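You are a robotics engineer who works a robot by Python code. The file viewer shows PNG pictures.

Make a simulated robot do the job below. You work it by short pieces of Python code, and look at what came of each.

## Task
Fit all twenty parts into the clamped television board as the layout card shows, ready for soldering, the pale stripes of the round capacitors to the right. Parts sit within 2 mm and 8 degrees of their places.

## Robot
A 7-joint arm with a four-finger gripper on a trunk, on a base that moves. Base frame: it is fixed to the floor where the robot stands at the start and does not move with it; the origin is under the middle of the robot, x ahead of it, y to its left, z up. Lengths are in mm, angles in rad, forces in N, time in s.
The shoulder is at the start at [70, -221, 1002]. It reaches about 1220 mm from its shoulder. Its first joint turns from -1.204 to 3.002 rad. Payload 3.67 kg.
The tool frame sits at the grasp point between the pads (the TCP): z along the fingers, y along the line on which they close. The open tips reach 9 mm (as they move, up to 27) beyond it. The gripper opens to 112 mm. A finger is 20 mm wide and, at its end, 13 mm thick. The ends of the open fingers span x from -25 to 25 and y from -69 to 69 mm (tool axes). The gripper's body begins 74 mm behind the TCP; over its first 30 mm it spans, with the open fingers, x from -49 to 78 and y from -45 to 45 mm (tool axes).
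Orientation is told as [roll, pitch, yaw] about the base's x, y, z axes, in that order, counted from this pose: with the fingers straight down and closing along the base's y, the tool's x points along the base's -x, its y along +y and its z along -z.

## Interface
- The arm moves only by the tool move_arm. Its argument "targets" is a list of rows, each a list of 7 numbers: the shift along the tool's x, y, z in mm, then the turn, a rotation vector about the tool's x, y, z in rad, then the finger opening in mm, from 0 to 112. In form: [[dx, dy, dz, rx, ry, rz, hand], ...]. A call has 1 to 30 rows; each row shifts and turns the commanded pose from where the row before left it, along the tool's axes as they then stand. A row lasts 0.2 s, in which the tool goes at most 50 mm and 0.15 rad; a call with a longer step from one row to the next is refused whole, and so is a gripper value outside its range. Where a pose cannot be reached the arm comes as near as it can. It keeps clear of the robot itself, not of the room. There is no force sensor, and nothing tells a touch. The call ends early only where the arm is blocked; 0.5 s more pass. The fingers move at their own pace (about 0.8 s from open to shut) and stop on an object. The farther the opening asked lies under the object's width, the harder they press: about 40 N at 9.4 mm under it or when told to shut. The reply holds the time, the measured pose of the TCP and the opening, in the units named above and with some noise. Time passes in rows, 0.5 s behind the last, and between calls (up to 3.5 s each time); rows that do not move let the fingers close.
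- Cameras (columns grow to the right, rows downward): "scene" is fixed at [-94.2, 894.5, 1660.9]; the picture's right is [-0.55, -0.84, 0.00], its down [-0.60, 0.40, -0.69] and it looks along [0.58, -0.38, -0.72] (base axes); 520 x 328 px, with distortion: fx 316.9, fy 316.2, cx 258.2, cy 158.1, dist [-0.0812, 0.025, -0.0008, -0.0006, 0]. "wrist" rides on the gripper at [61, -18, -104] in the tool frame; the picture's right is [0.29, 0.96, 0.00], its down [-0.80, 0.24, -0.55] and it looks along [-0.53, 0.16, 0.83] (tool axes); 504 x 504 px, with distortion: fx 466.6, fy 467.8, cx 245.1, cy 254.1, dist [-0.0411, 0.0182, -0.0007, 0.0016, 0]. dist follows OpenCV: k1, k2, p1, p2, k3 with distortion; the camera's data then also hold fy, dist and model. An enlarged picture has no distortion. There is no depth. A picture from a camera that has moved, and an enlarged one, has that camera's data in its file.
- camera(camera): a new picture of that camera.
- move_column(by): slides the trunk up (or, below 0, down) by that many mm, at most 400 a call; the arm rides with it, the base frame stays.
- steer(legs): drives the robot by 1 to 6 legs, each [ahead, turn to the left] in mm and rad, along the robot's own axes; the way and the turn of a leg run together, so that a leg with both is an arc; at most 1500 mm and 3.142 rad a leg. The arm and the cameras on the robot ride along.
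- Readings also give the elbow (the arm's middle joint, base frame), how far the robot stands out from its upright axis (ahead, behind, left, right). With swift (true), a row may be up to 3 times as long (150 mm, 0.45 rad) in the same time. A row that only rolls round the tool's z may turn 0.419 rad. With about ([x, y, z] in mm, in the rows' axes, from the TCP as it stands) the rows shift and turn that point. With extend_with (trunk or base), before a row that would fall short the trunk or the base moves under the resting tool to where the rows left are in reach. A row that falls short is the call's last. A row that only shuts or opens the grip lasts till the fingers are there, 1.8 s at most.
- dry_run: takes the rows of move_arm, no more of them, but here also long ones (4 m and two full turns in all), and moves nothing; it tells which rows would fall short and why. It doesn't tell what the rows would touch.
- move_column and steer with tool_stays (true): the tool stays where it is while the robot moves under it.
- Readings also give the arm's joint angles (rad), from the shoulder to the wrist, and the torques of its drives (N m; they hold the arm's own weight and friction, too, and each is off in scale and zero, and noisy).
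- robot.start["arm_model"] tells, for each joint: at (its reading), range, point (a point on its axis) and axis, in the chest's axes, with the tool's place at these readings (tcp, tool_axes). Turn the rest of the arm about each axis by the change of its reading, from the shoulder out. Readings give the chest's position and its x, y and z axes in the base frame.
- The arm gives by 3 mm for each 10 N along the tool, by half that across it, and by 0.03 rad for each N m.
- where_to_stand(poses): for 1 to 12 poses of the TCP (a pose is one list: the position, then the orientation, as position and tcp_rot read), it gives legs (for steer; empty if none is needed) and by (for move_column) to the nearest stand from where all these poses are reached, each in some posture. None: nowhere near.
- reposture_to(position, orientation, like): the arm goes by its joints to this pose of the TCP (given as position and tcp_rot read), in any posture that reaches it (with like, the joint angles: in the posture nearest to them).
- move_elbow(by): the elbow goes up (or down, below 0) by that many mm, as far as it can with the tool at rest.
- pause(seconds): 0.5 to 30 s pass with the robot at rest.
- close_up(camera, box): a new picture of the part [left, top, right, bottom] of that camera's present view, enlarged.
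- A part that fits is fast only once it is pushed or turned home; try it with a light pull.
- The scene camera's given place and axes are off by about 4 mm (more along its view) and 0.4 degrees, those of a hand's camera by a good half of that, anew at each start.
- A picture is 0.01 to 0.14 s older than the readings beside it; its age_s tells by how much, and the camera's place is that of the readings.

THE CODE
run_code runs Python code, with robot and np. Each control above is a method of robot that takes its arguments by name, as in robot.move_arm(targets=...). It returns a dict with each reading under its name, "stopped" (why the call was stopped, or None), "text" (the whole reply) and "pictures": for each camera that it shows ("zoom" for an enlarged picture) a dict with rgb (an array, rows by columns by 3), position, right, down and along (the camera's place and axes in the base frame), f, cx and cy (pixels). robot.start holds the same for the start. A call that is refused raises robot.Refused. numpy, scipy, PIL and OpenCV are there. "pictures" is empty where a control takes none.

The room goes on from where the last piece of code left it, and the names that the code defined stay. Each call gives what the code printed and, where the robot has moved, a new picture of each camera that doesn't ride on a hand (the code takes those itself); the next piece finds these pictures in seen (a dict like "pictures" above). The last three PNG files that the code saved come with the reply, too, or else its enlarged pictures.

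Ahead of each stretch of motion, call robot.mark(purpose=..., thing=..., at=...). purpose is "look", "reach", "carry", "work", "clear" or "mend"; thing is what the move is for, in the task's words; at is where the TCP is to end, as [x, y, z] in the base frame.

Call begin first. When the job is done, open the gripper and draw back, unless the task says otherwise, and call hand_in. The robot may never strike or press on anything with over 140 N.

Request:
begin()

```text
The code runs in /workdir/runs/start0.
time_s: 0.0
position: [207.1, 388.4, 1072.8]
tcp_rot: [0.002, 0.0, -0.001]
grip_width: 112.2
joint angles: [2.119, -0.346, 1.923, 1.772, 2.101, 1.599, -0.923]
joint torques: [26.6, 16.76, 15.87, -4.74, 0.08, -0.74, 0.01]
elbow: [471.1, -14.7, 1264.1]
trunk travel left (down, up): [-450.0, 390.0]
robot x, y, heading: [-1.4, -0.1, -0.002]
stands out: [569.0, 280.0, 467.0, 307.0]
chest position: [-0.1, 0.1, 1001.6]
chest axes: [[1.0, 0.0, -0.0001], [0.0, 1.0, 0.0], [0.0001, 0.0, 1.0]]
at 0 s; pictures: scene
```

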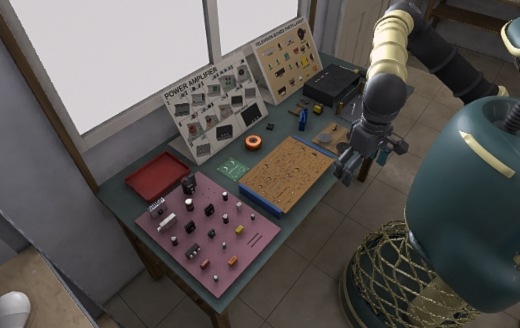

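```python
import json, os
from PIL import Image
print(robot.start.keys())
for k,v in robot.start.items():
    if k not in ('pictures','text'): print(k, v)
print({k:(v if k!='rgb' else v.shape) for k,v in robot.start['pictures']['scene'].items()})
def save(p,name):
    Image.fromarray(np.asarray(p['rgb']).astype(np.uint8)).save(name)
r=robot.close_up(camera='scene',box=[120,160,290,310]); z1=r['pictures']['zoom']; save(z1,'z1.png')
print({k:(v if k!='rgb' else v.shape) for k,v in z1.items()})
r=robot.close_up(camera='scene',box=[230,125,345,225]); z2=r['pictures']['zoom']; save(z2,'z2.png')
r=robot.close_up(camera='scene',box=[240,10,340,110]); z3=r['pictures']['zoom']; save(z3,'z3.png')
```

```text
dict_keys(['stopped', 'text', 'time_s', 'position', 'tcp_rot', 'grip_width', 'joint angles', 'joint torques', 'elbow', 'trunk travel left (down, up)', 'robot x, y, heading', 'stands out', 'chest position', 'chest axes', 'pictures', 'arm_model'])
stopped None
time_s 0.0
position [207.1, 388.4, 1072.8]
tcp_rot [0.002, 0.0, -0.001]
grip_width 112.2
joint angles [2.119, -0.346, 1.923, 1.772, 2.101, 1.599, -0.923]
joint torques [26.6, 16.76, 15.87, -4.74, 0.08, -0.74, 0.01]
elbow [471.1, -14.7, 1264.1]
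trunk travel left (down, up) [-450.0, 390.0]
robot x, y, heading [-1.4, -0.1, -0.002]
stands out [569.0, 280.0, 467.0, 307.0]
chest position [-0.1, 0.1, 1001.6]
chest axes [[1.0, 0.0, -0.0001], [0.0, 1.0, 0.0], [0.0001, 0.0, 1.0]]
arm_model {'at': [2.11848, -0.34523, 1.92353, 1.77168, 2.1005, 1.59925, -0.92293], 'range': [[-1.15192, 2.96706], [-0.40143, 2.56563], [-2.56563, 2.56563], [0.03491, 2.51327], [-2.86234, 2.86234], [-2.00713, 2.00713], [-3.00197, 3.00197]], 'point': [[69.9, -136.2, 0.1], [69.9, -221.5, 0.1], [195.2, -168.7, 76.5], [471.1, -13.3, 259.7], [404.1, 127.8, 282.6], [207.5, 388.2, 292.2], [207.5, 388.3, 237.2]], 'axis': [[0.0, -1.0, 0.0], [0.5208, 0.0, -0.8537], [0.8033, 0.3384, 0.4901], [-0.3889, -0.3251, 0.862], [-0.6023, 0.7978, 0.0291], [-0.7981, -0.6025, -0.0012], [0.0005, 0.0012, -1.0]], 'slides': [False, False, False, False, False, False, False], 'tcp': [207.6, 388.5, 70.7], 'tool_axes': [[-1.0, 0.0012, -0.0005], [0.0012, 1.0, 0.0012], [0.0005, 0.0012, -1.0]]}
{'position': array([ -94.2,  894.5, 1660.9]), 'right': array([-0.5485, -0.8362,  0.    ]), 'down': array([-0.6048,  0.3967, -0.6905]), 'along': array([ 0.5774, -0.3787, -0.7233]), 'f': 316.9, 'cx': 258.2, 'cy': 158.1, 'fy': 316.2, 'dist': array([-0.0812,  0.025 , -0.0008, -0.0006,  0.    ]), 'model': 'radial', 'age_s': 0.066, 'rgb': (328, 520, 3)}
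{'position': array([ -94.2,  894.5, 1660.9]), 'right': array([-0.5485, -0.8362,  0.    ]), 'down': array([-0.6048,  0.3967, -0.6905]), 'along': array([ 0.5774, -0.3787, -0.7233]), 'f': 667.3, 'cx': 375.9, 'cy': -4.0, 'age_s': 0.066, 'rgb': (327, 520, 3)}
at 0 s; pictures: z1.png, z2.png, z3.png
```

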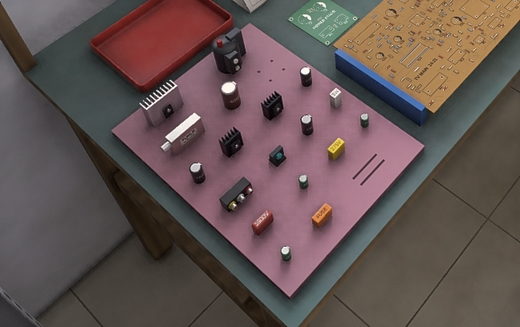

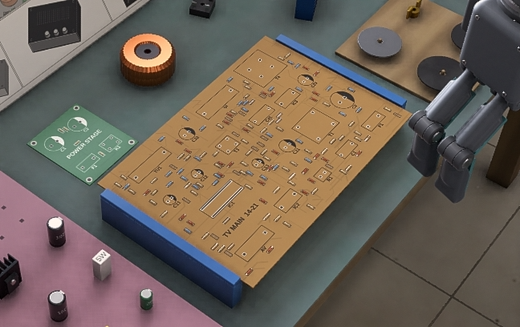

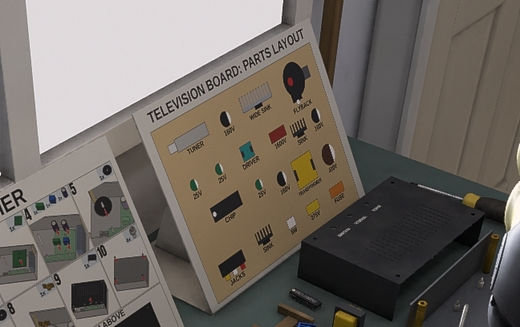

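```python
import cv2
def zoom(cam,box,name=None,scale=None):
    r=robot.close_up(camera=cam,box=box); z=r['pictures']['zoom']
    if name:
        im=Image.fromarray(np.asarray(z['rgb']).astype(np.uint8))
        if scale: im=im.resize((int(im.width*scale),int(im.height*scale)),Image.LANCZOS)
        im.save(name)
    return z
zc=zoom('scene',[250,35,320,95],'z1.png',2)
zc2=zoom('scene',[250,20,320,65],'z2.png',2)
r=robot.camera(camera='wrist'); w=r['pictures']['wrist']; save(w,'w.png')
print({k:(v if k!='rgb' else v.shape) for k,v in w.items()})
```

```text
{'position': array([ 145.8,  369.8, 1175.2]), 'right': array([-0.2872,  0.9579,  0.0016]), 'down': array([0.7981, 0.2383, 0.5534]), 'along': array([ 0.5297,  0.1603, -0.8329]), 'f': 466.6, 'cx': 245.1, 'cy': 254.1, 'fy': 467.8, 'dist': array([-0.0411,  0.0182, -0.0007,  0.0016,  0.    ]), 'model': 'radial', 'age_s': 0.022, 'rgb': (504, 504, 3)}
at 0 s; pictures: z1.png, z2.png, w.png
```

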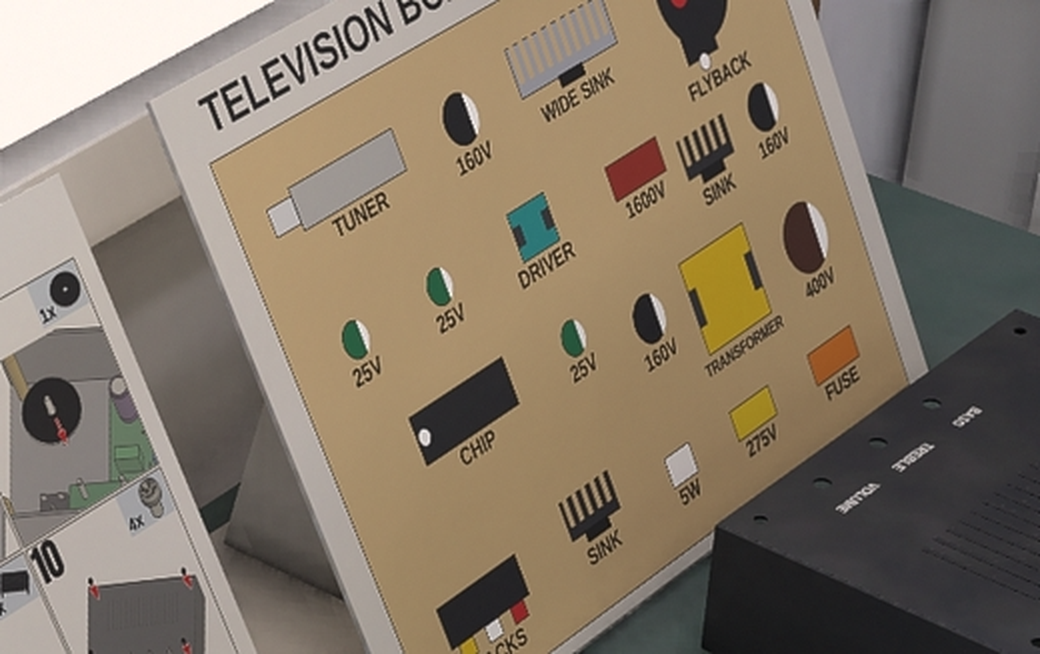

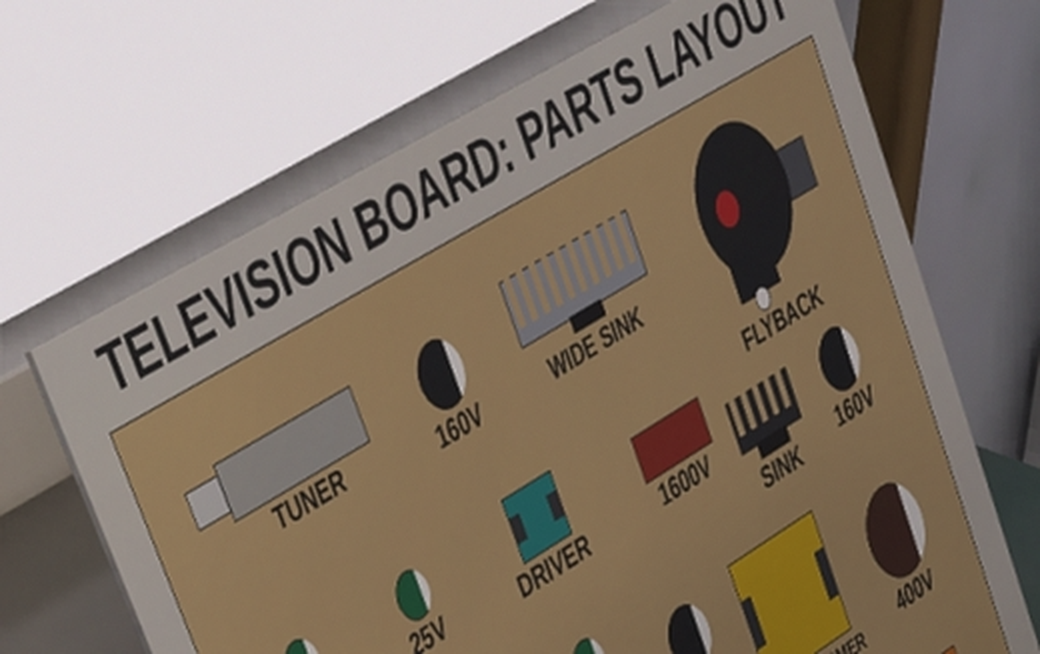

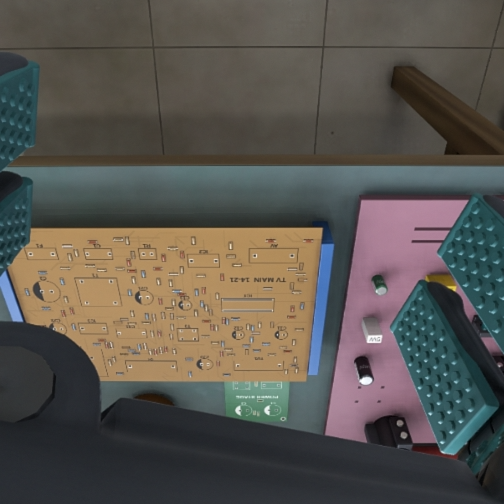

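```python
z=zoom('scene',[280,85,360,135],'z1.png',2)
z=zoom('scene',[255,105,345,165],'z2.png',2)
z=zoom('scene',[115,140,215,205],'z3.png',2)
```

```text
at 0 s; pictures: z1.png, z2.png, z3.png
```

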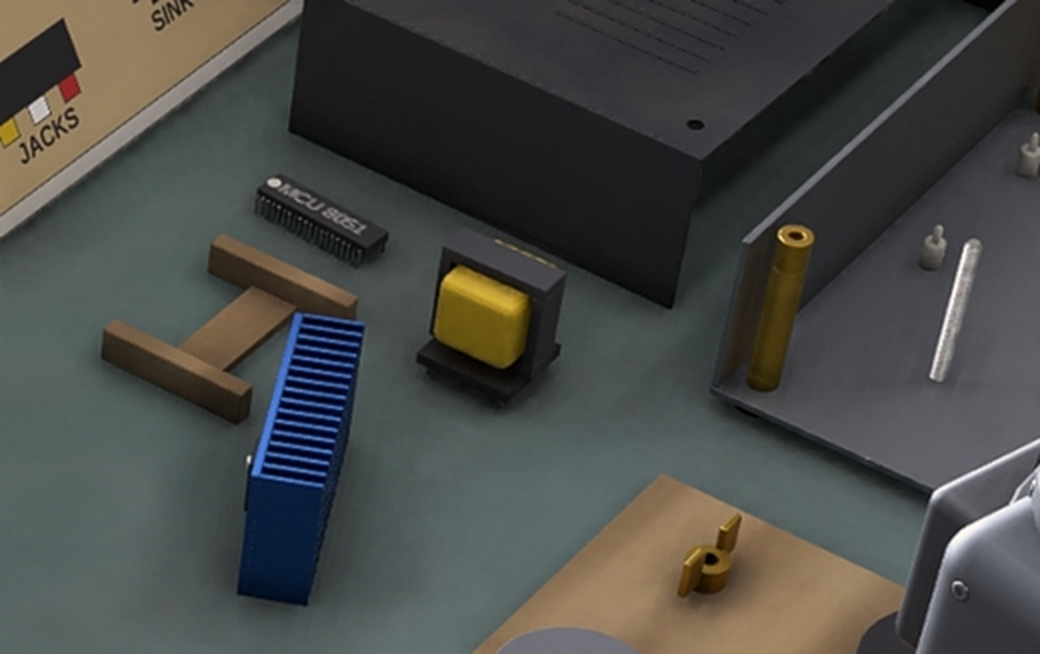

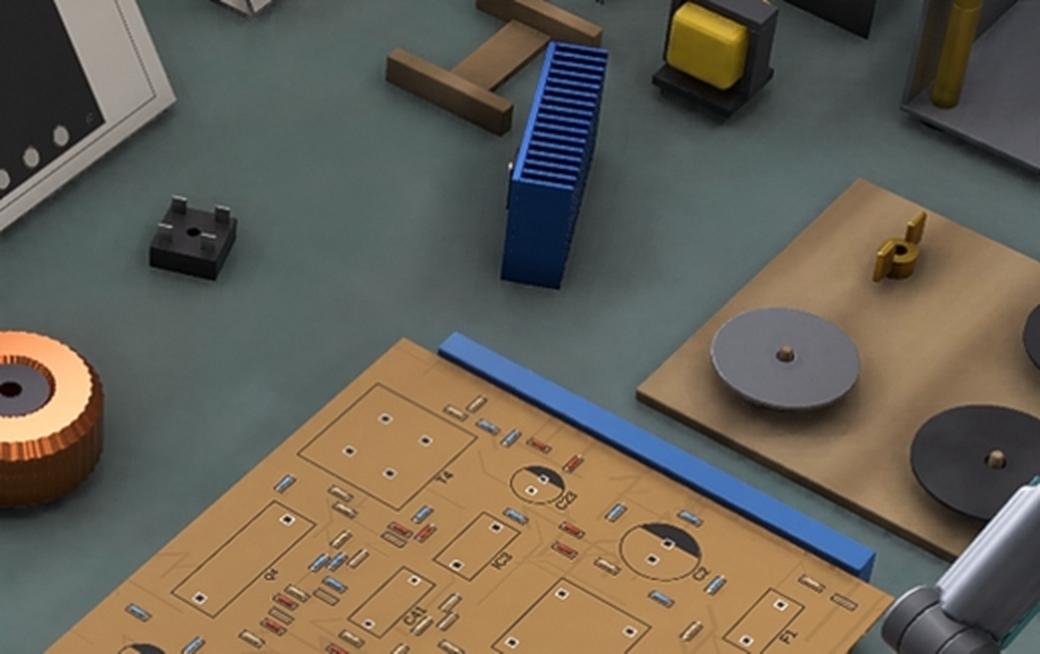

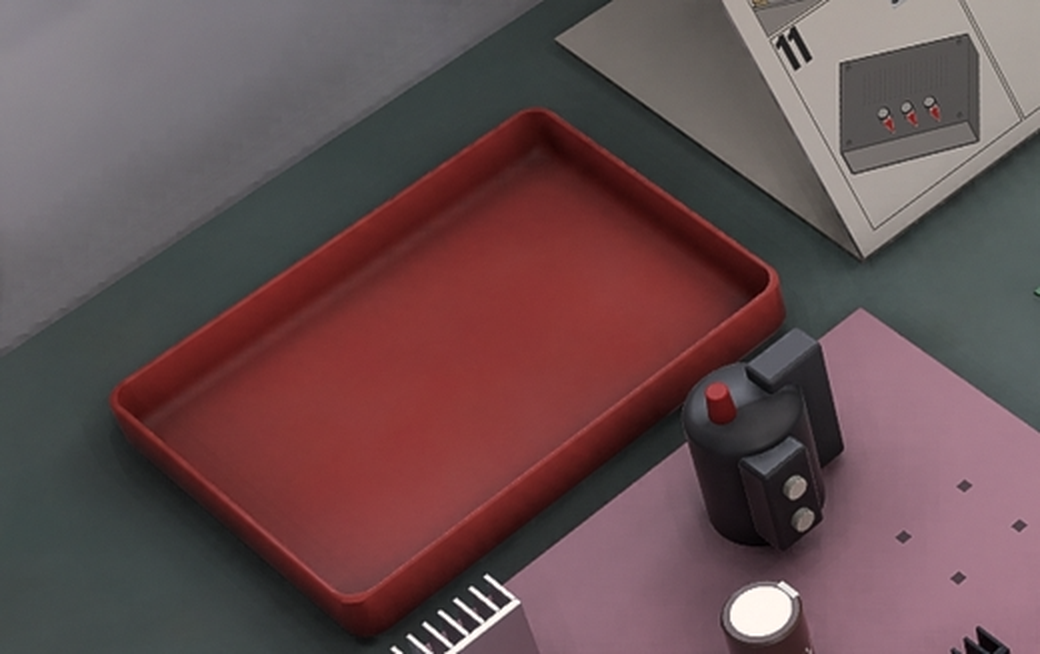

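```python
w0=w
z=zoom('wrist',[0,215,170,385],'z1.png',2); wz1=z
z=zoom('wrist',[160,215,330,385],'z2.png',2); wz2=z
z=zoom('wrist',[325,260,495,450],'z3.png',2); wz3=z
print({k:(v if k!='rgb' else v.shape) for k,v in wz1.items()})
```

```text
{'position': array([ 145.8,  369.8, 1175.2]), 'right': array([-0.2872,  0.9579,  0.0016]), 'down': array([0.7981, 0.2383, 0.5534]), 'along': array([ 0.5297,  0.1603, -0.8329]), 'f': 1353.4, 'cx': 722.3, 'cy': 116.6, 'age_s': 0.022, 'rgb': (504, 504, 3)}
at 0 s; pictures: z1.png, z2.png, z3.png
```

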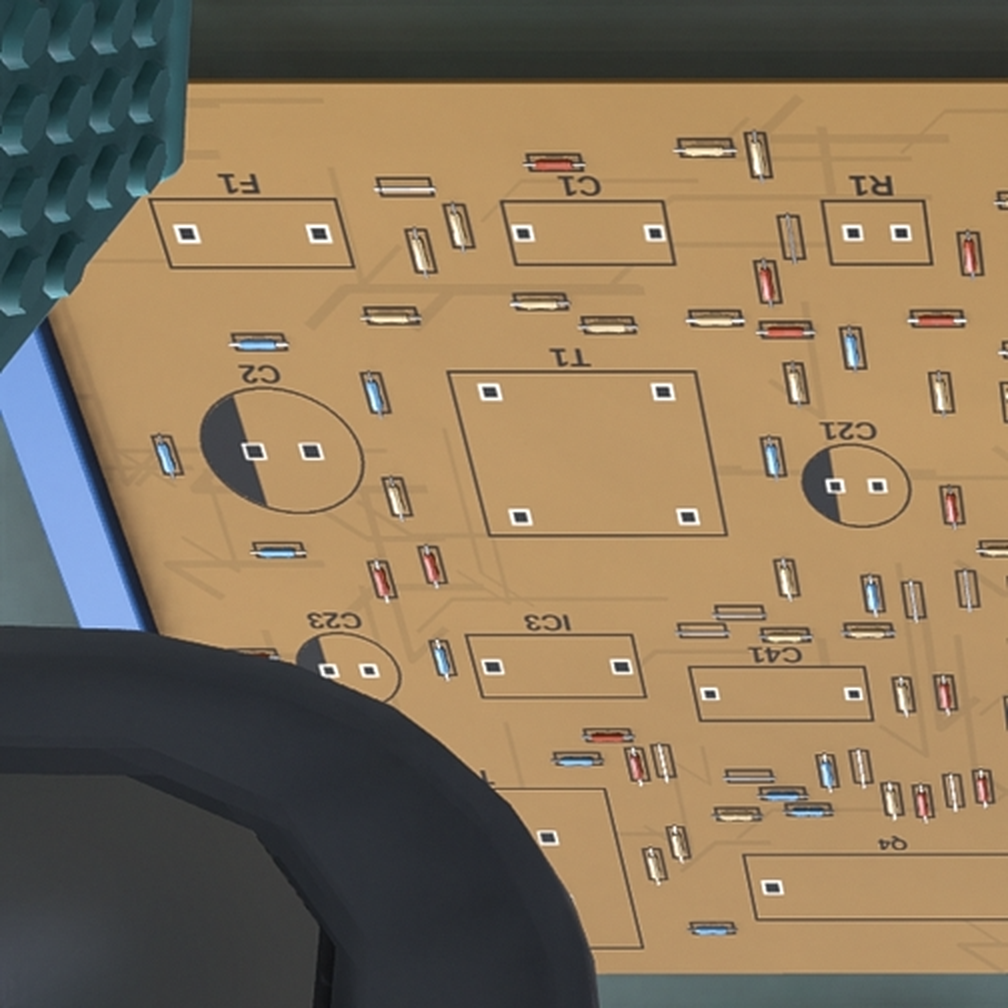

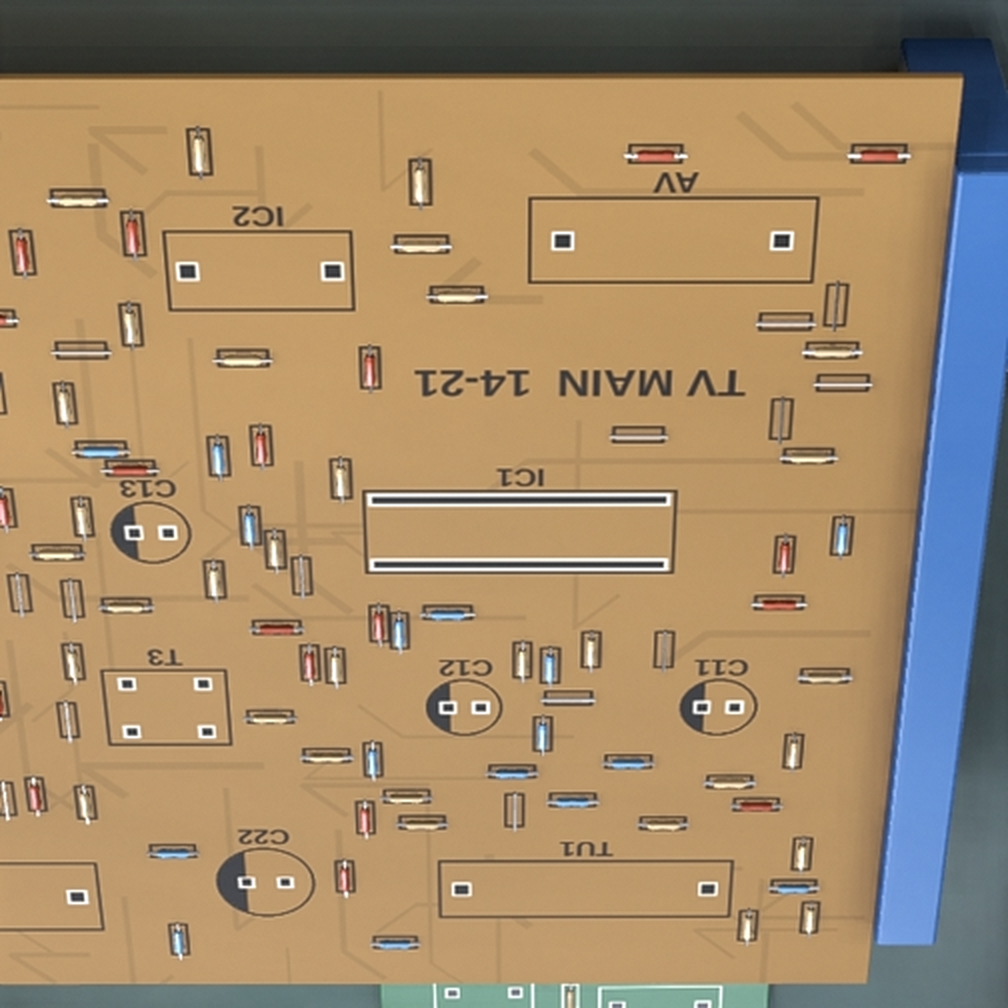

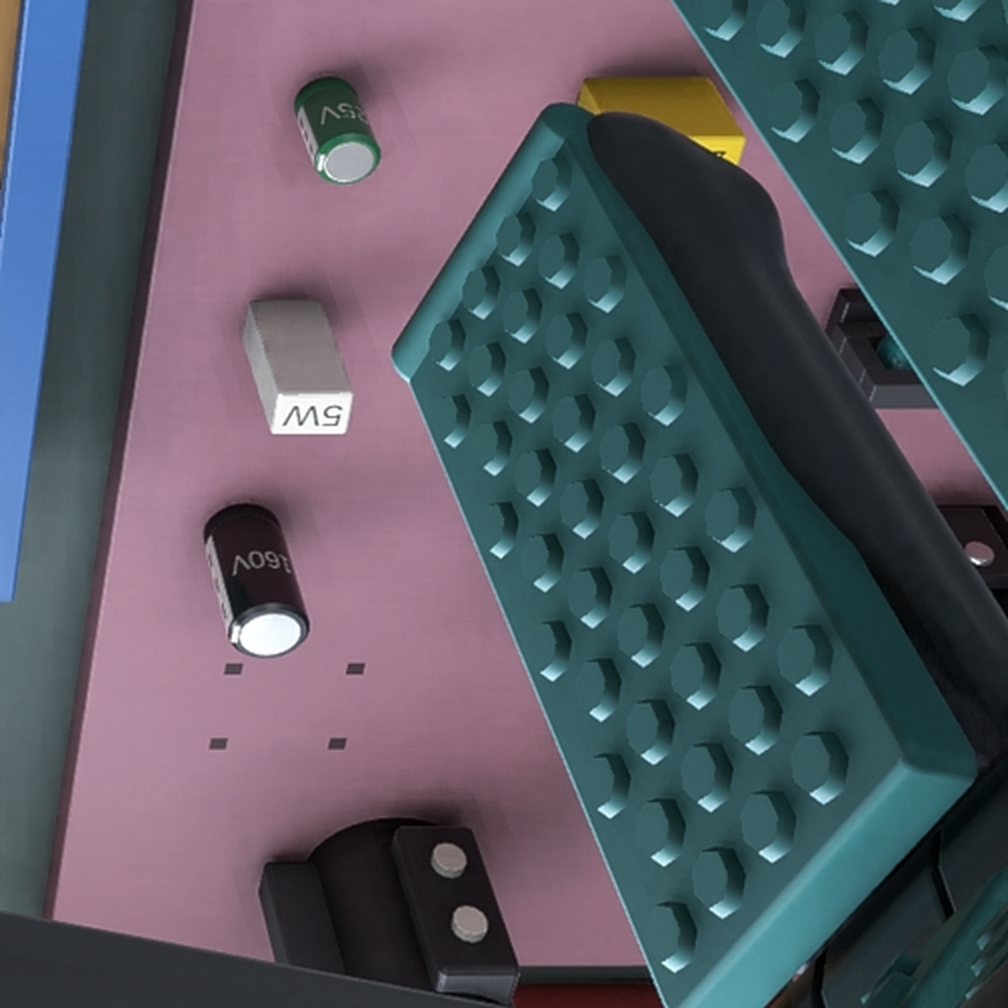

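```python
z=zoom('scene',[320,115,420,195],'z1.png',2)
zm1=zoom('scene',[135,165,222,225],'z2.png',2)
zm2=zoom('scene',[150,205,237,265],'z3.png',2)
```

```text
at 0 s; pictures: z1.png, z2.png, z3.png
```

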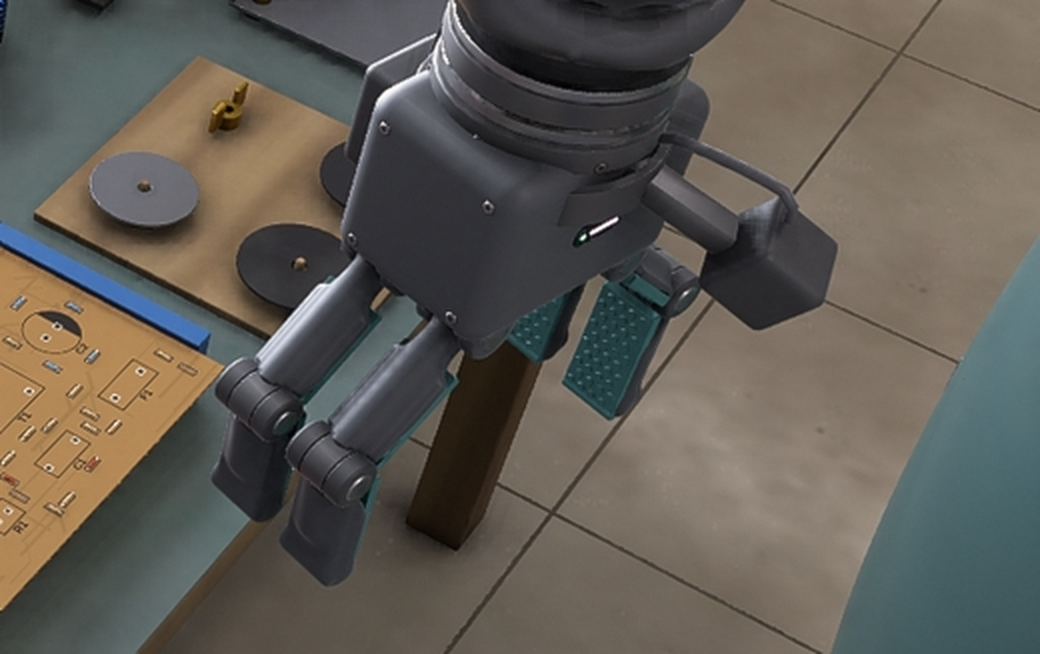

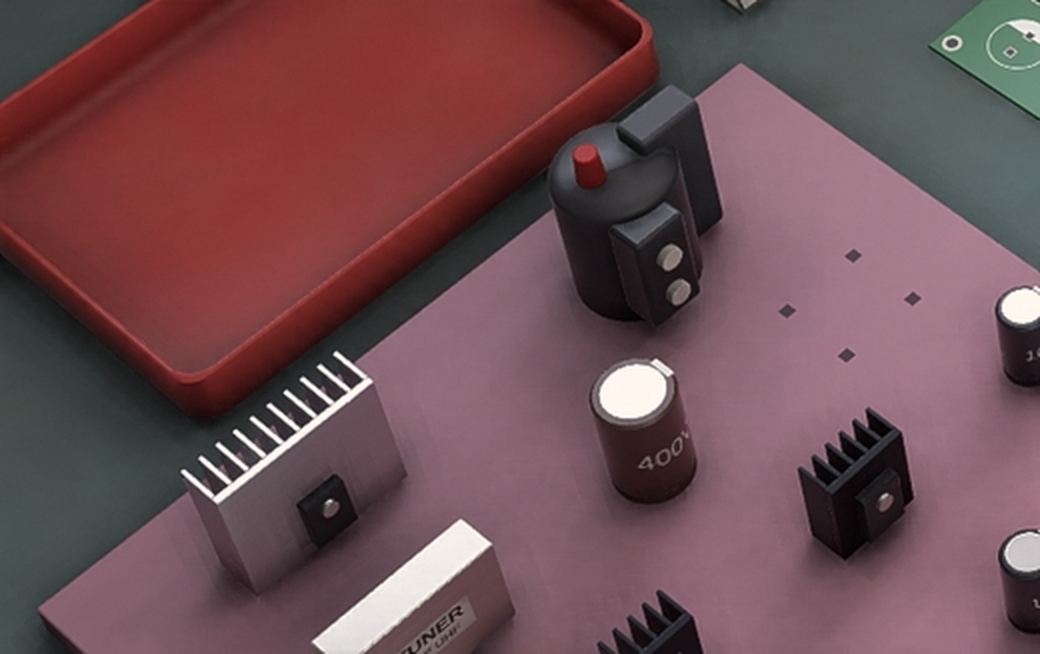

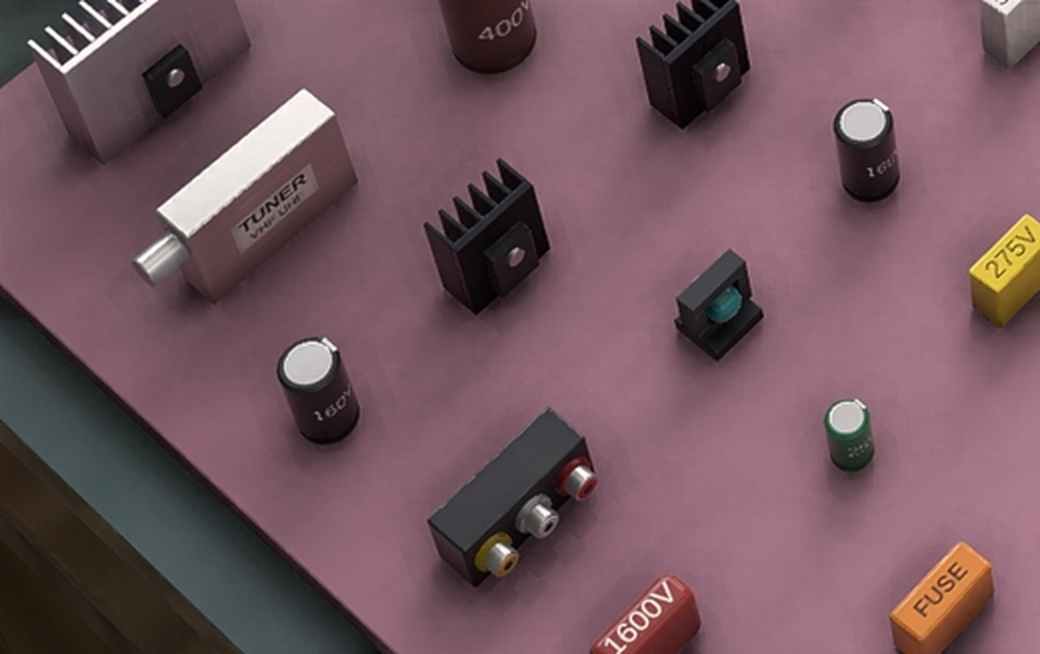

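```python
zm3=zoom('scene',[190,180,277,240],'z1.png',2)
zm4=zoom('scene',[180,235,267,300],'z2.png',2)
zb1=zoom('scene',[235,160,322,220],'z3.png',2)
zb2=zoom('scene',[255,132,342,190])
```

```text
at 0 s; pictures: z1.png, z2.png, z3.png
```

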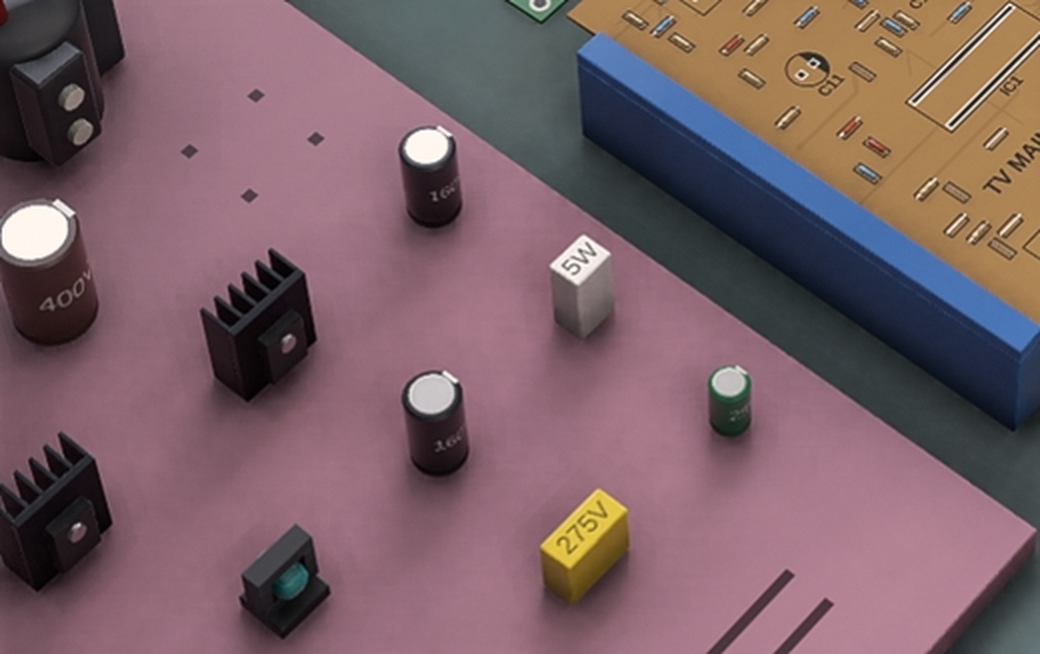

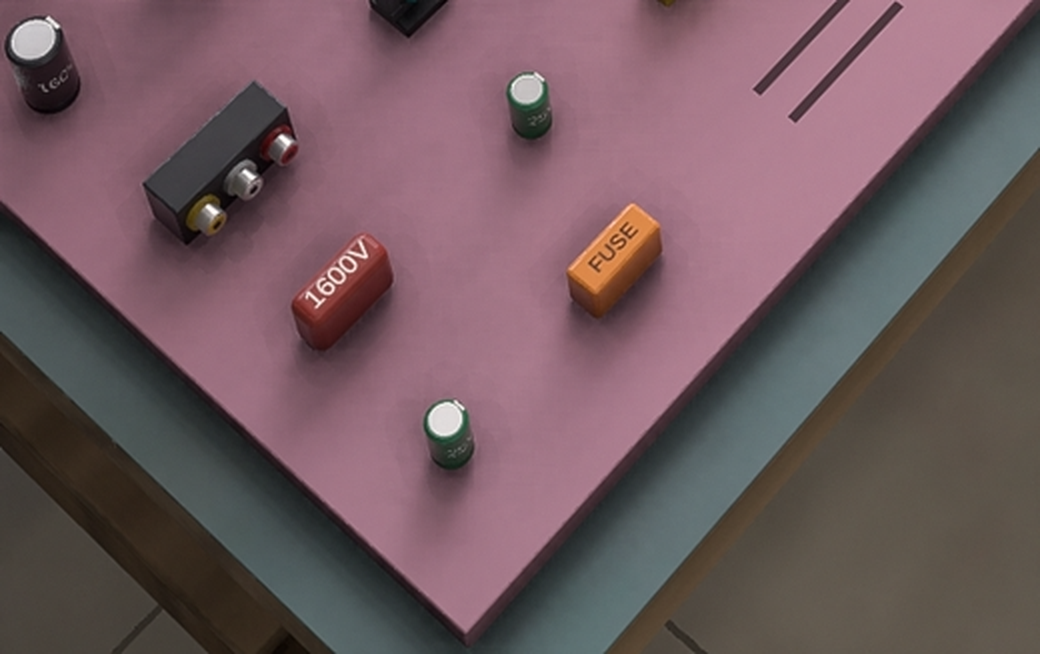

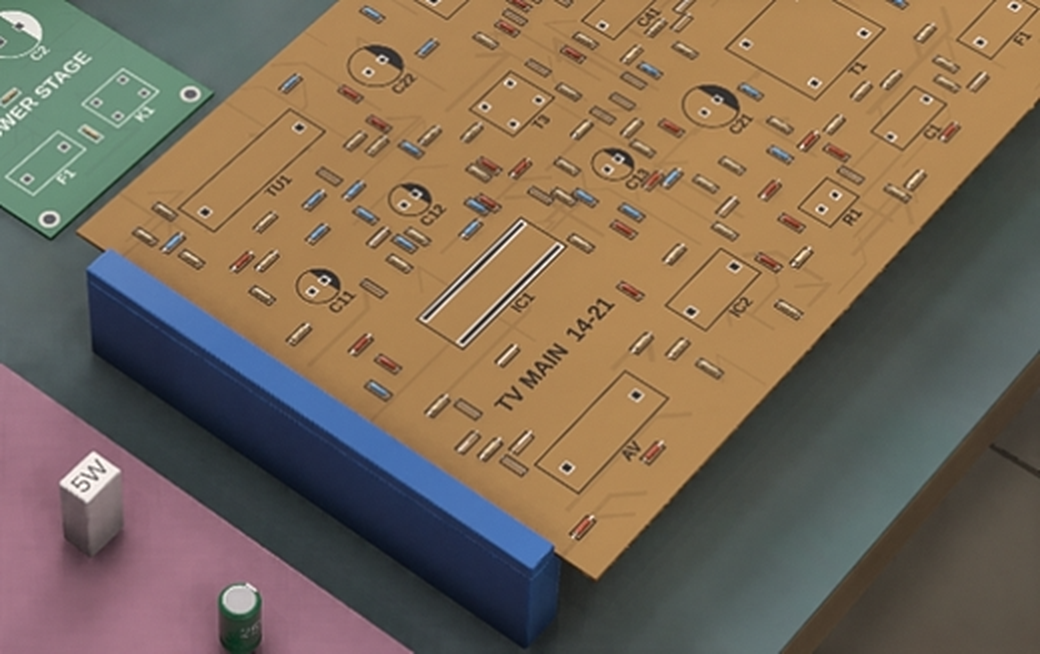

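```python
from scipy.spatial.transform import Rotation as Rot
from scipy.optimize import least_squares
np.set_printoptions(precision=2,suppress=True,linewidth=160)
def camR(p): 
    M=np.array([p['right'],p['down'],p['along']],float)
    U,_,Vt=np.linalg.svd(M); return U@Vt
def proj(p,P):
    P=np.atleast_2d(P); c=(P-np.asarray(p['position']))@camR(p).T
    x=c[:,0]/c[:,2]; y=c[:,1]/c[:,2]
    if 'dist' in p:
        k1,k2,p1,p2,k3=p['dist']; r2=x*x+y*y; d=1+k1*r2+k2*r2*r2+k3*r2**3
        x,y=x*d+2*p1*x*y+p2*(r2+2*x*x), y*d+p1*(r2+2*y*y)+2*p2*x*y
    return np.c_[p['f']*x+p['cx'],p.get('fy',p['f'])*y+p['cy']]
def ray(p,uv):
    uv=np.atleast_2d(np.array(uv,float))
    if 'dist' in p:
        K=np.array([[p['f'],0,p['cx']],[0,p['fy'],p['cy']],[0,0,1]])
        xy=cv2.undistortPoints(uv.reshape(-1,1,2),K,np.array(p['dist'],float)).reshape(-1,2)
    else: xy=(uv-[p['cx'],p['cy']])/p['f']
    d=np.c_[xy,np.ones(len(xy))]@camR(p); return d/np.linalg.norm(d,axis=1)[:,None]
def onz(p,uv,z):
    d=ray(p,uv); o=np.asarray(p['position'],float); return o+d*((z-o[2])/d[:,2])[:,None]
def tri(obs):
    A=np.zeros((3,3)); b=np.zeros(3); L=[]
    for p,uv in obs:
        d=ray(p,uv)[0]; M=np.eye(3)-np.outer(d,d); A+=M; b+=M@np.asarray(p['position']); L.append((M,np.asarray(p['position'])))
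    X=np.linalg.solve(A,b); return X,[round(float(np.linalg.norm(M@(X-o))),2) for M,o in L]
h=lambda u,v:((u+.5)/2-.5,(v+.5)/2-.5)
prs={'AV_l':((wz2,h(781,240)),(zb1,h(567,467))),'AV_r':((wz2,h(562,240)),(zb1,h(636,395))),
'TU_l':((wz2,h(708,889)),(zb1,h(205,212))),'TU_r':((wz2,h(461,889)),(zb1,h(299,127))),
'IC2_l':((wz2,h(332,271)),(zb1,h(691,311))),'F1_l':((wz1,h(318,233)),(zb1,h(980,41))),
'T1':((wz1,h(663,391)),(zb1,h(815,82))),
'mat1':((wz3,h(233,668)),(zm3,h(315,139))),'mat2':((wz3,h(355,668)),(zm3,h(249,196))),'mat3':((wz3,h(218,744)),(zm3,h(256,96))),'mat4':((wz3,h(337,744)),(zm3,h(189,151))),
'5Wtop':((wz3,h(311,412)),(zm3,h(580,259))),'160top':((wz3,h(271,632)),(zm3,h(427,146))),'25top':((wz3,h(349,161)),(zm3,h(730,381)))}
for k,o in prs.items(): print(k,*tri(o))
```

```text
AV_l [376.31 486.88 796.55] [1.07, 1.07]
AV_r [387.04 452.23 795.88] [1.0, 1.0]
TU_l [524.55 525.39 796.06] [0.42, 0.42]
TU_r [539.07 479.01 795.42] [0.42, 0.42]
IC2_l [404.19 417.26 795.55] [0.98, 0.98]
F1_l [445.08 259.77 792.15] [0.87, 0.87]
T1 [460.24 320.71 794.18] [0.81, 0.81]
mat1 [561.25 650.01 768.03] [0.27, 0.27]
mat2 [552.26 678.7  768.37] [0.24, 0.24]
mat3 [587.87 658.01 768.38] [0.01, 0.01]
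mat4 [579.22 686.82 768.58] [0.13, 0.13]
5Wtop [453.01 611.85 797.99] [0.73, 0.73]
160top [515.06 630.85 800.62] [0.63, 0.63]
25top [394.69 594.4  790.23] [0.87, 0.87]
at 0 s; pictures: none, as the robot has not moved
```

```python
for i in range(4):
    r=robot.camera(camera='wrist'); p=r['pictures']['wrist']; print(p['position'],np.round(p['along'],4).tolist(),p['age_s'])
print(r.keys()); print(r['text'])
TH=np.radians(17.2)
def RT(th=None):
    th=TH if th is None else th
    return np.array([[np.cos(th),-np.sin(th),0],[np.sin(th),np.cos(th),0],[0,0,1]])
def T2B(P): return np.asarray(P,float)@RT().T
def B2T(P): return np.asarray(P,float)@RT()
def rect(p,X0,X1,Y0,Y1,z,s):
    # top view: up = +X_T, left=+Y_T
    xs=X1-(np.arange(int((X1-X0)*s))+.5)/s; ys=Y1-(np.arange(int((Y1-Y0)*s))+.5)/s
    XX,YY=np.meshgrid(xs,ys,indexing='ij')
    uv=proj(p,T2B(np.c_[XX.ravel(),YY.ravel(),np.full(XX.size,z)])).astype(np.float32).reshape(XX.shape+(2,))
    return cv2.remap(np.asarray(p['rgb']).astype(np.uint8),uv[...,0],uv[...,1],cv2.INTER_CUBIC)
a=rect(wz1,460,720,50,400,795,3); b=rect(wz2,460,720,50,400,795,3)
Image.fromarray(np.where(b.sum(2,keepdims=True)>0,b,a)).save('z1.png')
zall=zoom('scene',[120,80,350,310])
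Image.fromarray(rect(zall,380,900,-200,800,768,1.2)).save('z2.png')
```

```text
[ 145.8  369.8 1175.2] [0.5297, 0.1603, -0.8329] 0.022
[ 145.8  369.8 1175.2] [0.5297, 0.1603, -0.8329] 0.022
[ 145.8  369.8 1175.2] [0.5297, 0.1603, -0.8329] 0.022
[ 145.8  369.8 1175.2] [0.5297, 0.1603, -0.8329] 0.022
dict_keys(['stopped', 'text', 'taken', 'pictures'])
taken
at 0 s; pictures: z1.png, z2.png
```

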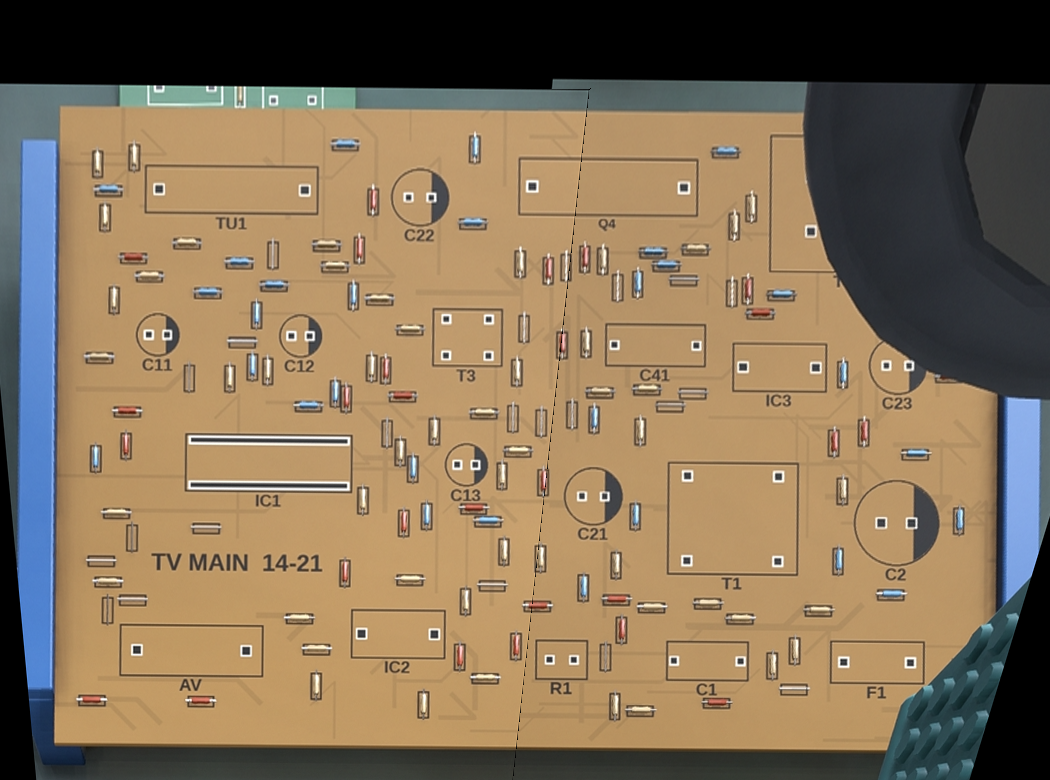

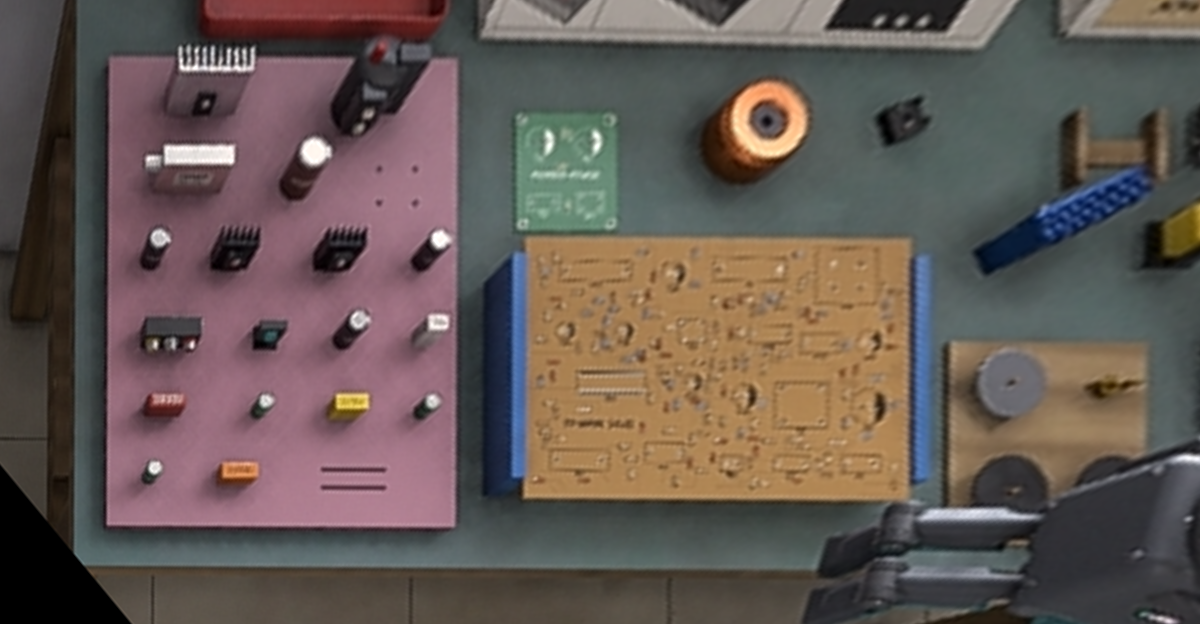

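```python
Hpx={'TU1':[(159,188),(305,190)],'C22':[(408,197),(431,197)],'Q4':[(532,186),(684,187)],'T4':[(811,231),(872,231),(811,177),(872,177)],
'C11':[(148,334),(167,334)],'C12':[(291,336),(310,336)],'T3':[(446,319),(489,319),(446,355),(489,355)],'C41':[(614,345),(696,345)],
'IC3':[(743,367),(816,367)],'C23':[(887,365),(909,365)],'C13':[(457,465),(475,465)],'C21':[(582,496),(604,496)],
'T1':[(687,476),(778,477),(686,561),(778,561)],'C2':[(881,522),(911,523)],'AV':[(137,650),(246,651)],'IC2':[(361,633),(434,634)],
'R1':[(549,660),(574,660)],'C1':[(674,661),(741,661)],'F1':[(843,662),(910,663)]}
HB={f'{k}_{i}':T2B([720-(r+.5)/3,400-(c+.5)/3,795]) for k,v in Hpx.items() for i,(c,r) in enumerate(v)}
TH=np.radians(16.8)
def zoom_at(cam,full,P,half,name=None,scale=2):
    c=proj(full,P)[0]; H,W=full['rgb'].shape[:2]
    hw=half; hh=half*H/W
    x0=np.clip(c[0]-hw,0,W-2*hw); y0=np.clip(c[1]-hh,0,H-2*hh)
    return zoom(cam,[float(x0),float(y0),float(x0+2*hw),float(y0+2*hh)],name,scale)
s0=robot.start['pictures']['scene']
ims=[]
for k in ['TU1_0','T4_0','F1_1','AV_0','C12_0','T3_0']:
    row=[]
    for cam,full in (('wrist',w0),('scene',s0)):
        z=zoom_at(cam,full,HB[k],42); c=B2T(HB[k])
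        row.append(rect(z,c[0]-15,c[0]+25,c[1]-25,c[1]+15,795,6))
    ims.append(np.vstack(row))
Image.fromarray(np.hstack(ims)).save('z1.png')
```

```text
Traceback (most recent call last):
  File "code9", line 22, in <module>
    Image.fromarray(np.hstack(ims)).save('z1.png')
                    ~~~~~~~~~^^^^^
ValueError: all the input array dimensions except for the concatenation axis must match exactly, but along dimension 0, the array at index 0 has size 480 and the array at index 3 has size 478
at 0 s; pictures: 035_zoom.png, 036_zoom.png, 037_zoom.png
```

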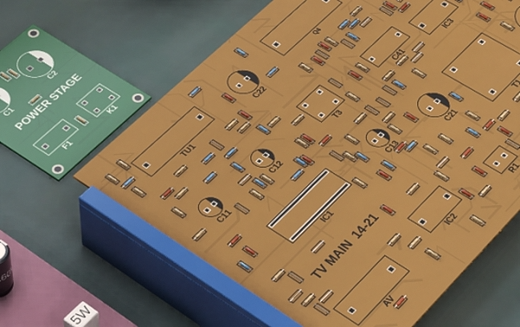

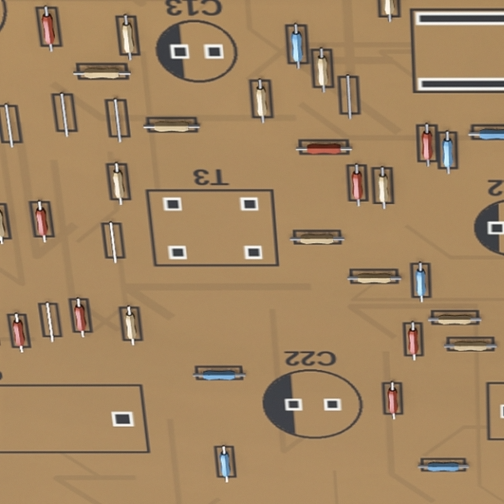

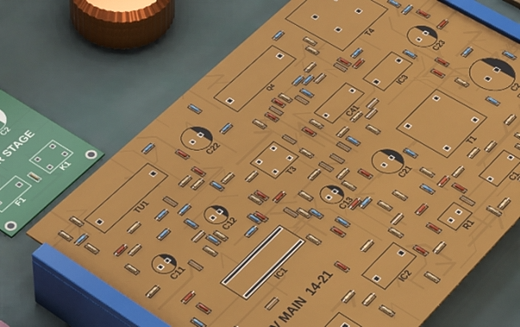

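```python
def rect(p,X0,X1,Y0,Y1,z,s):
    xs=X1-(np.arange(int(round((X1-X0)*s)))+.5)/s; ys=Y1-(np.arange(int(round((Y1-Y0)*s)))+.5)/s
    XX,YY=np.meshgrid(xs,ys,indexing='ij')
    uv=proj(p,T2B(np.c_[XX.ravel(),YY.ravel(),np.full(XX.size,z)])).astype(np.float32).reshape(XX.shape+(2,))
    return cv2.remap(np.asarray(p['rgb']).astype(np.uint8),uv[...,0],uv[...,1],cv2.INTER_CUBIC)
ims=[]
for k in ['TU1_0','T4_0','F1_1','AV_0','C12_0','T3_0']:
    row=[]
    for cam,full in (('wrist',w0),('scene',s0)):
        z=zoom_at(cam,full,HB[k],42); c=B2T(HB[k])
        row.append(rect(z,c[0]-15,c[0]+25,c[1]-25,c[1]+15,795,6))
    ims.append(np.vstack(row))
Image.fromarray(np.hstack(ims)).save('z1.png')
```

```text
at 0 s; pictures: z1.png
```

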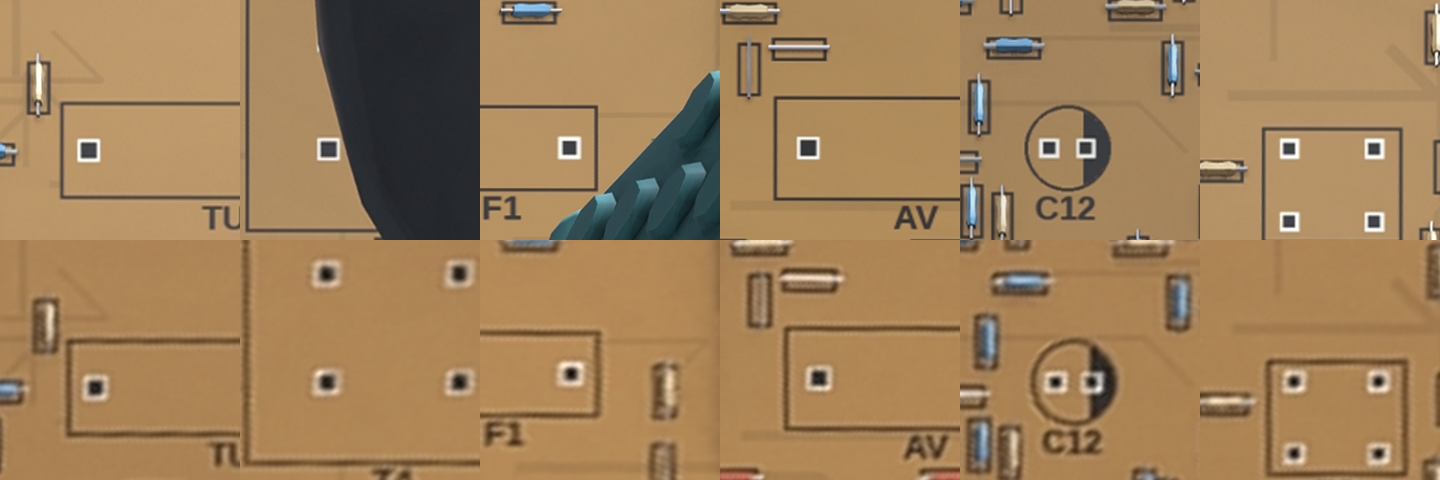

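```python
from scipy import ndimage as ndi
BIG={'TU1','Q4','T4','IC3','T1','C2','AV','IC2','F1'}
def find_hole(z,cT,zb,big,search=2.5,s=10):
    R=search+3.5
    im=rect(z,cT[0]-R,cT[0]+R,cT[1]-R,cT[1]+R,zb,s).astype(np.float32)
    g=im[...,2]
    n=int(6*s)|1; yy,xx=np.mgrid[:n,:n]; d=np.maximum(abs(yy-n//2),abs(xx-n//2))/s
    a,b=(1.4,2.0) if big else (1.1,1.7)
    t=np.where(d<a,-0.6,np.where(d<b,1.0,0)).astype(np.float32); t=cv2.GaussianBlur(t,(0,0),0.2*s)
    m=(d<b+0.35).astype(np.float32)
    t=(t-(t*m).sum()/m.sum())*m
    c=cv2.matchTemplate(g,t,cv2.TM_CCORR)
    i,j=np.unravel_index(c.argmax(),c.shape)
    if i in(0,c.shape[0]-1) or j in (0,c.shape[1]-1): return None,0
    di=.5*(c[i-1,j]-c[i+1,j])/(c[i-1,j]-2*c[i,j]+c[i+1,j]); dj=.5*(c[i,j-1]-c[i,j+1])/(c[i,j-1]-2*c[i,j]+c[i,j+1])
    pt=g[i:i+n,j:j+n]; sc=c[i,j]/np.sqrt((t*t).sum()*(((pt-(pt*m).sum()/m.sum())*m)**2).sum()+1e-6)
    return np.array([cT[0]+R-(i+di+n//2+.5)/s,cT[1]+R-(j+dj+n//2+.5)/s,zb]),float(sc)
def nxy(p,PB):  # normalised camera coords of a base point
    c=(np.atleast_2d(PB)-np.asarray(p['position']))@camR(p).T; return c[:,:2]/c[:,2:]
HB['T4_1']=HB['T4_0']+T2B([0,-22,0]); HB['T4_3']=HB['T4_0']+T2B([18,-22,0]); HB['T4_2']=HB['T4_0']+T2B([18,0,0])
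obsW={};obsS={}
for k,P in HB.items():
    for cam,full,O in (('wrist',w0,obsW),('scene',s0,obsS)):
        if cam=='wrist' and k in('T4_1','T4_2','T4_3'): continue
        z=zoom_at(cam,full,P,42)
        q,sc=find_hole(z,B2T(P),795,k.split('_')[0] in BIG)
        if sc>0.6: O[k]=nxy(z,T2B(q))[0]
        else: print('miss',cam,k,sc)
print(len(obsW),len(obsS))
Image.fromarray(np.zeros((8,8,3),np.uint8)).save('z1.png')
```

```text
41 44
at 0 s; pictures: z1.png
```

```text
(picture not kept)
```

```python
keys=list(HB)
def corr(p,x):
    q=dict(p); Rm=camR(p)@Rot.from_rotvec(x[3:6]).as_matrix().T
    q['position']=np.asarray(p['position'],float)+x[:3]; q['right'],q['down'],q['along']=Rm; return q
def res(x):
    cs=corr(s0,x[:6]); cw=corr(w0,x[6:12]); zb=x[12]; XY=x[13:].reshape(-1,2)
    P=T2B(np.c_[XY,np.full(len(XY),zb)])
    r=[]
    ps=nxy(cs,P); pw=nxy(cw,P)
    for i,k in enumerate(keys):
        if k in obsS: r+=list((ps[i]-obsS[k])*1100/0.08)
        if k in obsW: r+=list((pw[i]-obsW[k])*470/0.05)
    r+=list(x[:3]/3.5)+list(x[3:6]/0.005)+list(x[6:9]/1.8)+list(x[9:12]/0.004)
    return np.array(r)
x0=np.r_[np.zeros(12),795,np.array([B2T(HB[k])[:2] for k in keys]).ravel()]
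sol=least_squares(res,x0,x_scale=np.r_[[1]*3,[.002]*3,[1]*3,[.002]*3,np.ones(len(x0)-12)]); x=sol.x
print(x[:3],x[3:6]*1000,x[6:9],x[9:12]*1000,x[12],np.sqrt((sol.fun[:-12]**2).mean()))
cov=np.linalg.inv(sol.jac.T@sol.jac); print(np.sqrt(np.diag(cov))[:13]*np.r_[[1]*3,[1000]*3,[1]*3,[1000]*3,1])
XY=x[13:].reshape(-1,2); HT={k:XY[i] for i,k in enumerate(keys)}
for k,v in Hpx.items():
    pts=np.array([HT[f'{k}_{i}'] for i in range(len(v))]); d=pts[1]-pts[0]
    print(k,pts.mean(0),'pitch',np.linalg.norm(d).round(2),'ang',np.degrees(np.arctan2(d[0],-d[1])).round(2), (pts[0]-pts[2]) if len(v)>2 else '')
xs0=x[:6].copy()
```

```text
[-2.07 -1.44  0.52] [ 1.48 -1.5  -2.67] [ 0.55  0.38 -0.14] [-0.16 -0.52 -0.16] 799.109466888231 0.421667133469077
[2.33 2.9  2.76 1.51 1.22 2.85 1.66 1.72 1.71 1.21 1.46 2.91 3.02]
TU1 [651.02 327.21] pitch 48.01 ang -0.15 
C22 [648.93 265.2 ] pitch 7.48 ang -0.09 
Q4 [652.82 203.14] pitch 49.99 ang -0.13 
T4 [647.66 125.01] pitch 22.18 ang 0.3 [-18.06   0.13]
C11 [603.04 351.31] pitch 6.0 ang -0.11 
C12 [602.93 304.27] pitch 6.0 ang -0.66 
T3 [602.85 249.22] pitch 13.95 ang -0.08 [12.01 -0.07]
C41 [600.69 187.18] pitch 27.03 ang -0.18 
IC3 [593.67 146.21] pitch 23.98 ang -0.16 
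C23 [594.53 107.19] pitch 7.5 ang -0.47 
C13 [560.84 249.29] pitch 5.97 ang -0.03 
C21 [550.75 207.33] pitch 7.44 ang -0.49 
T1 [543.65 161.3 ] pitch 29.99 ang -0.0 [28.02 -0.08]
C2 [542.53 107.33] pitch 9.96 ang 0.32 
AV [499.01 339.48] pitch 36.03 ang -0.15 
IC2 [504.88 271.44] pitch 24.04 ang -0.06 
R1 [496.74 217.39] pitch 8.02 ang -0.32 
C1 [496.63 169.38] pitch 21.96 ang -0.16 
F1 [496.55 113.37] pitch 21.97 ang -0.08
at 0 s; pictures: none, as the robot has not moved
```

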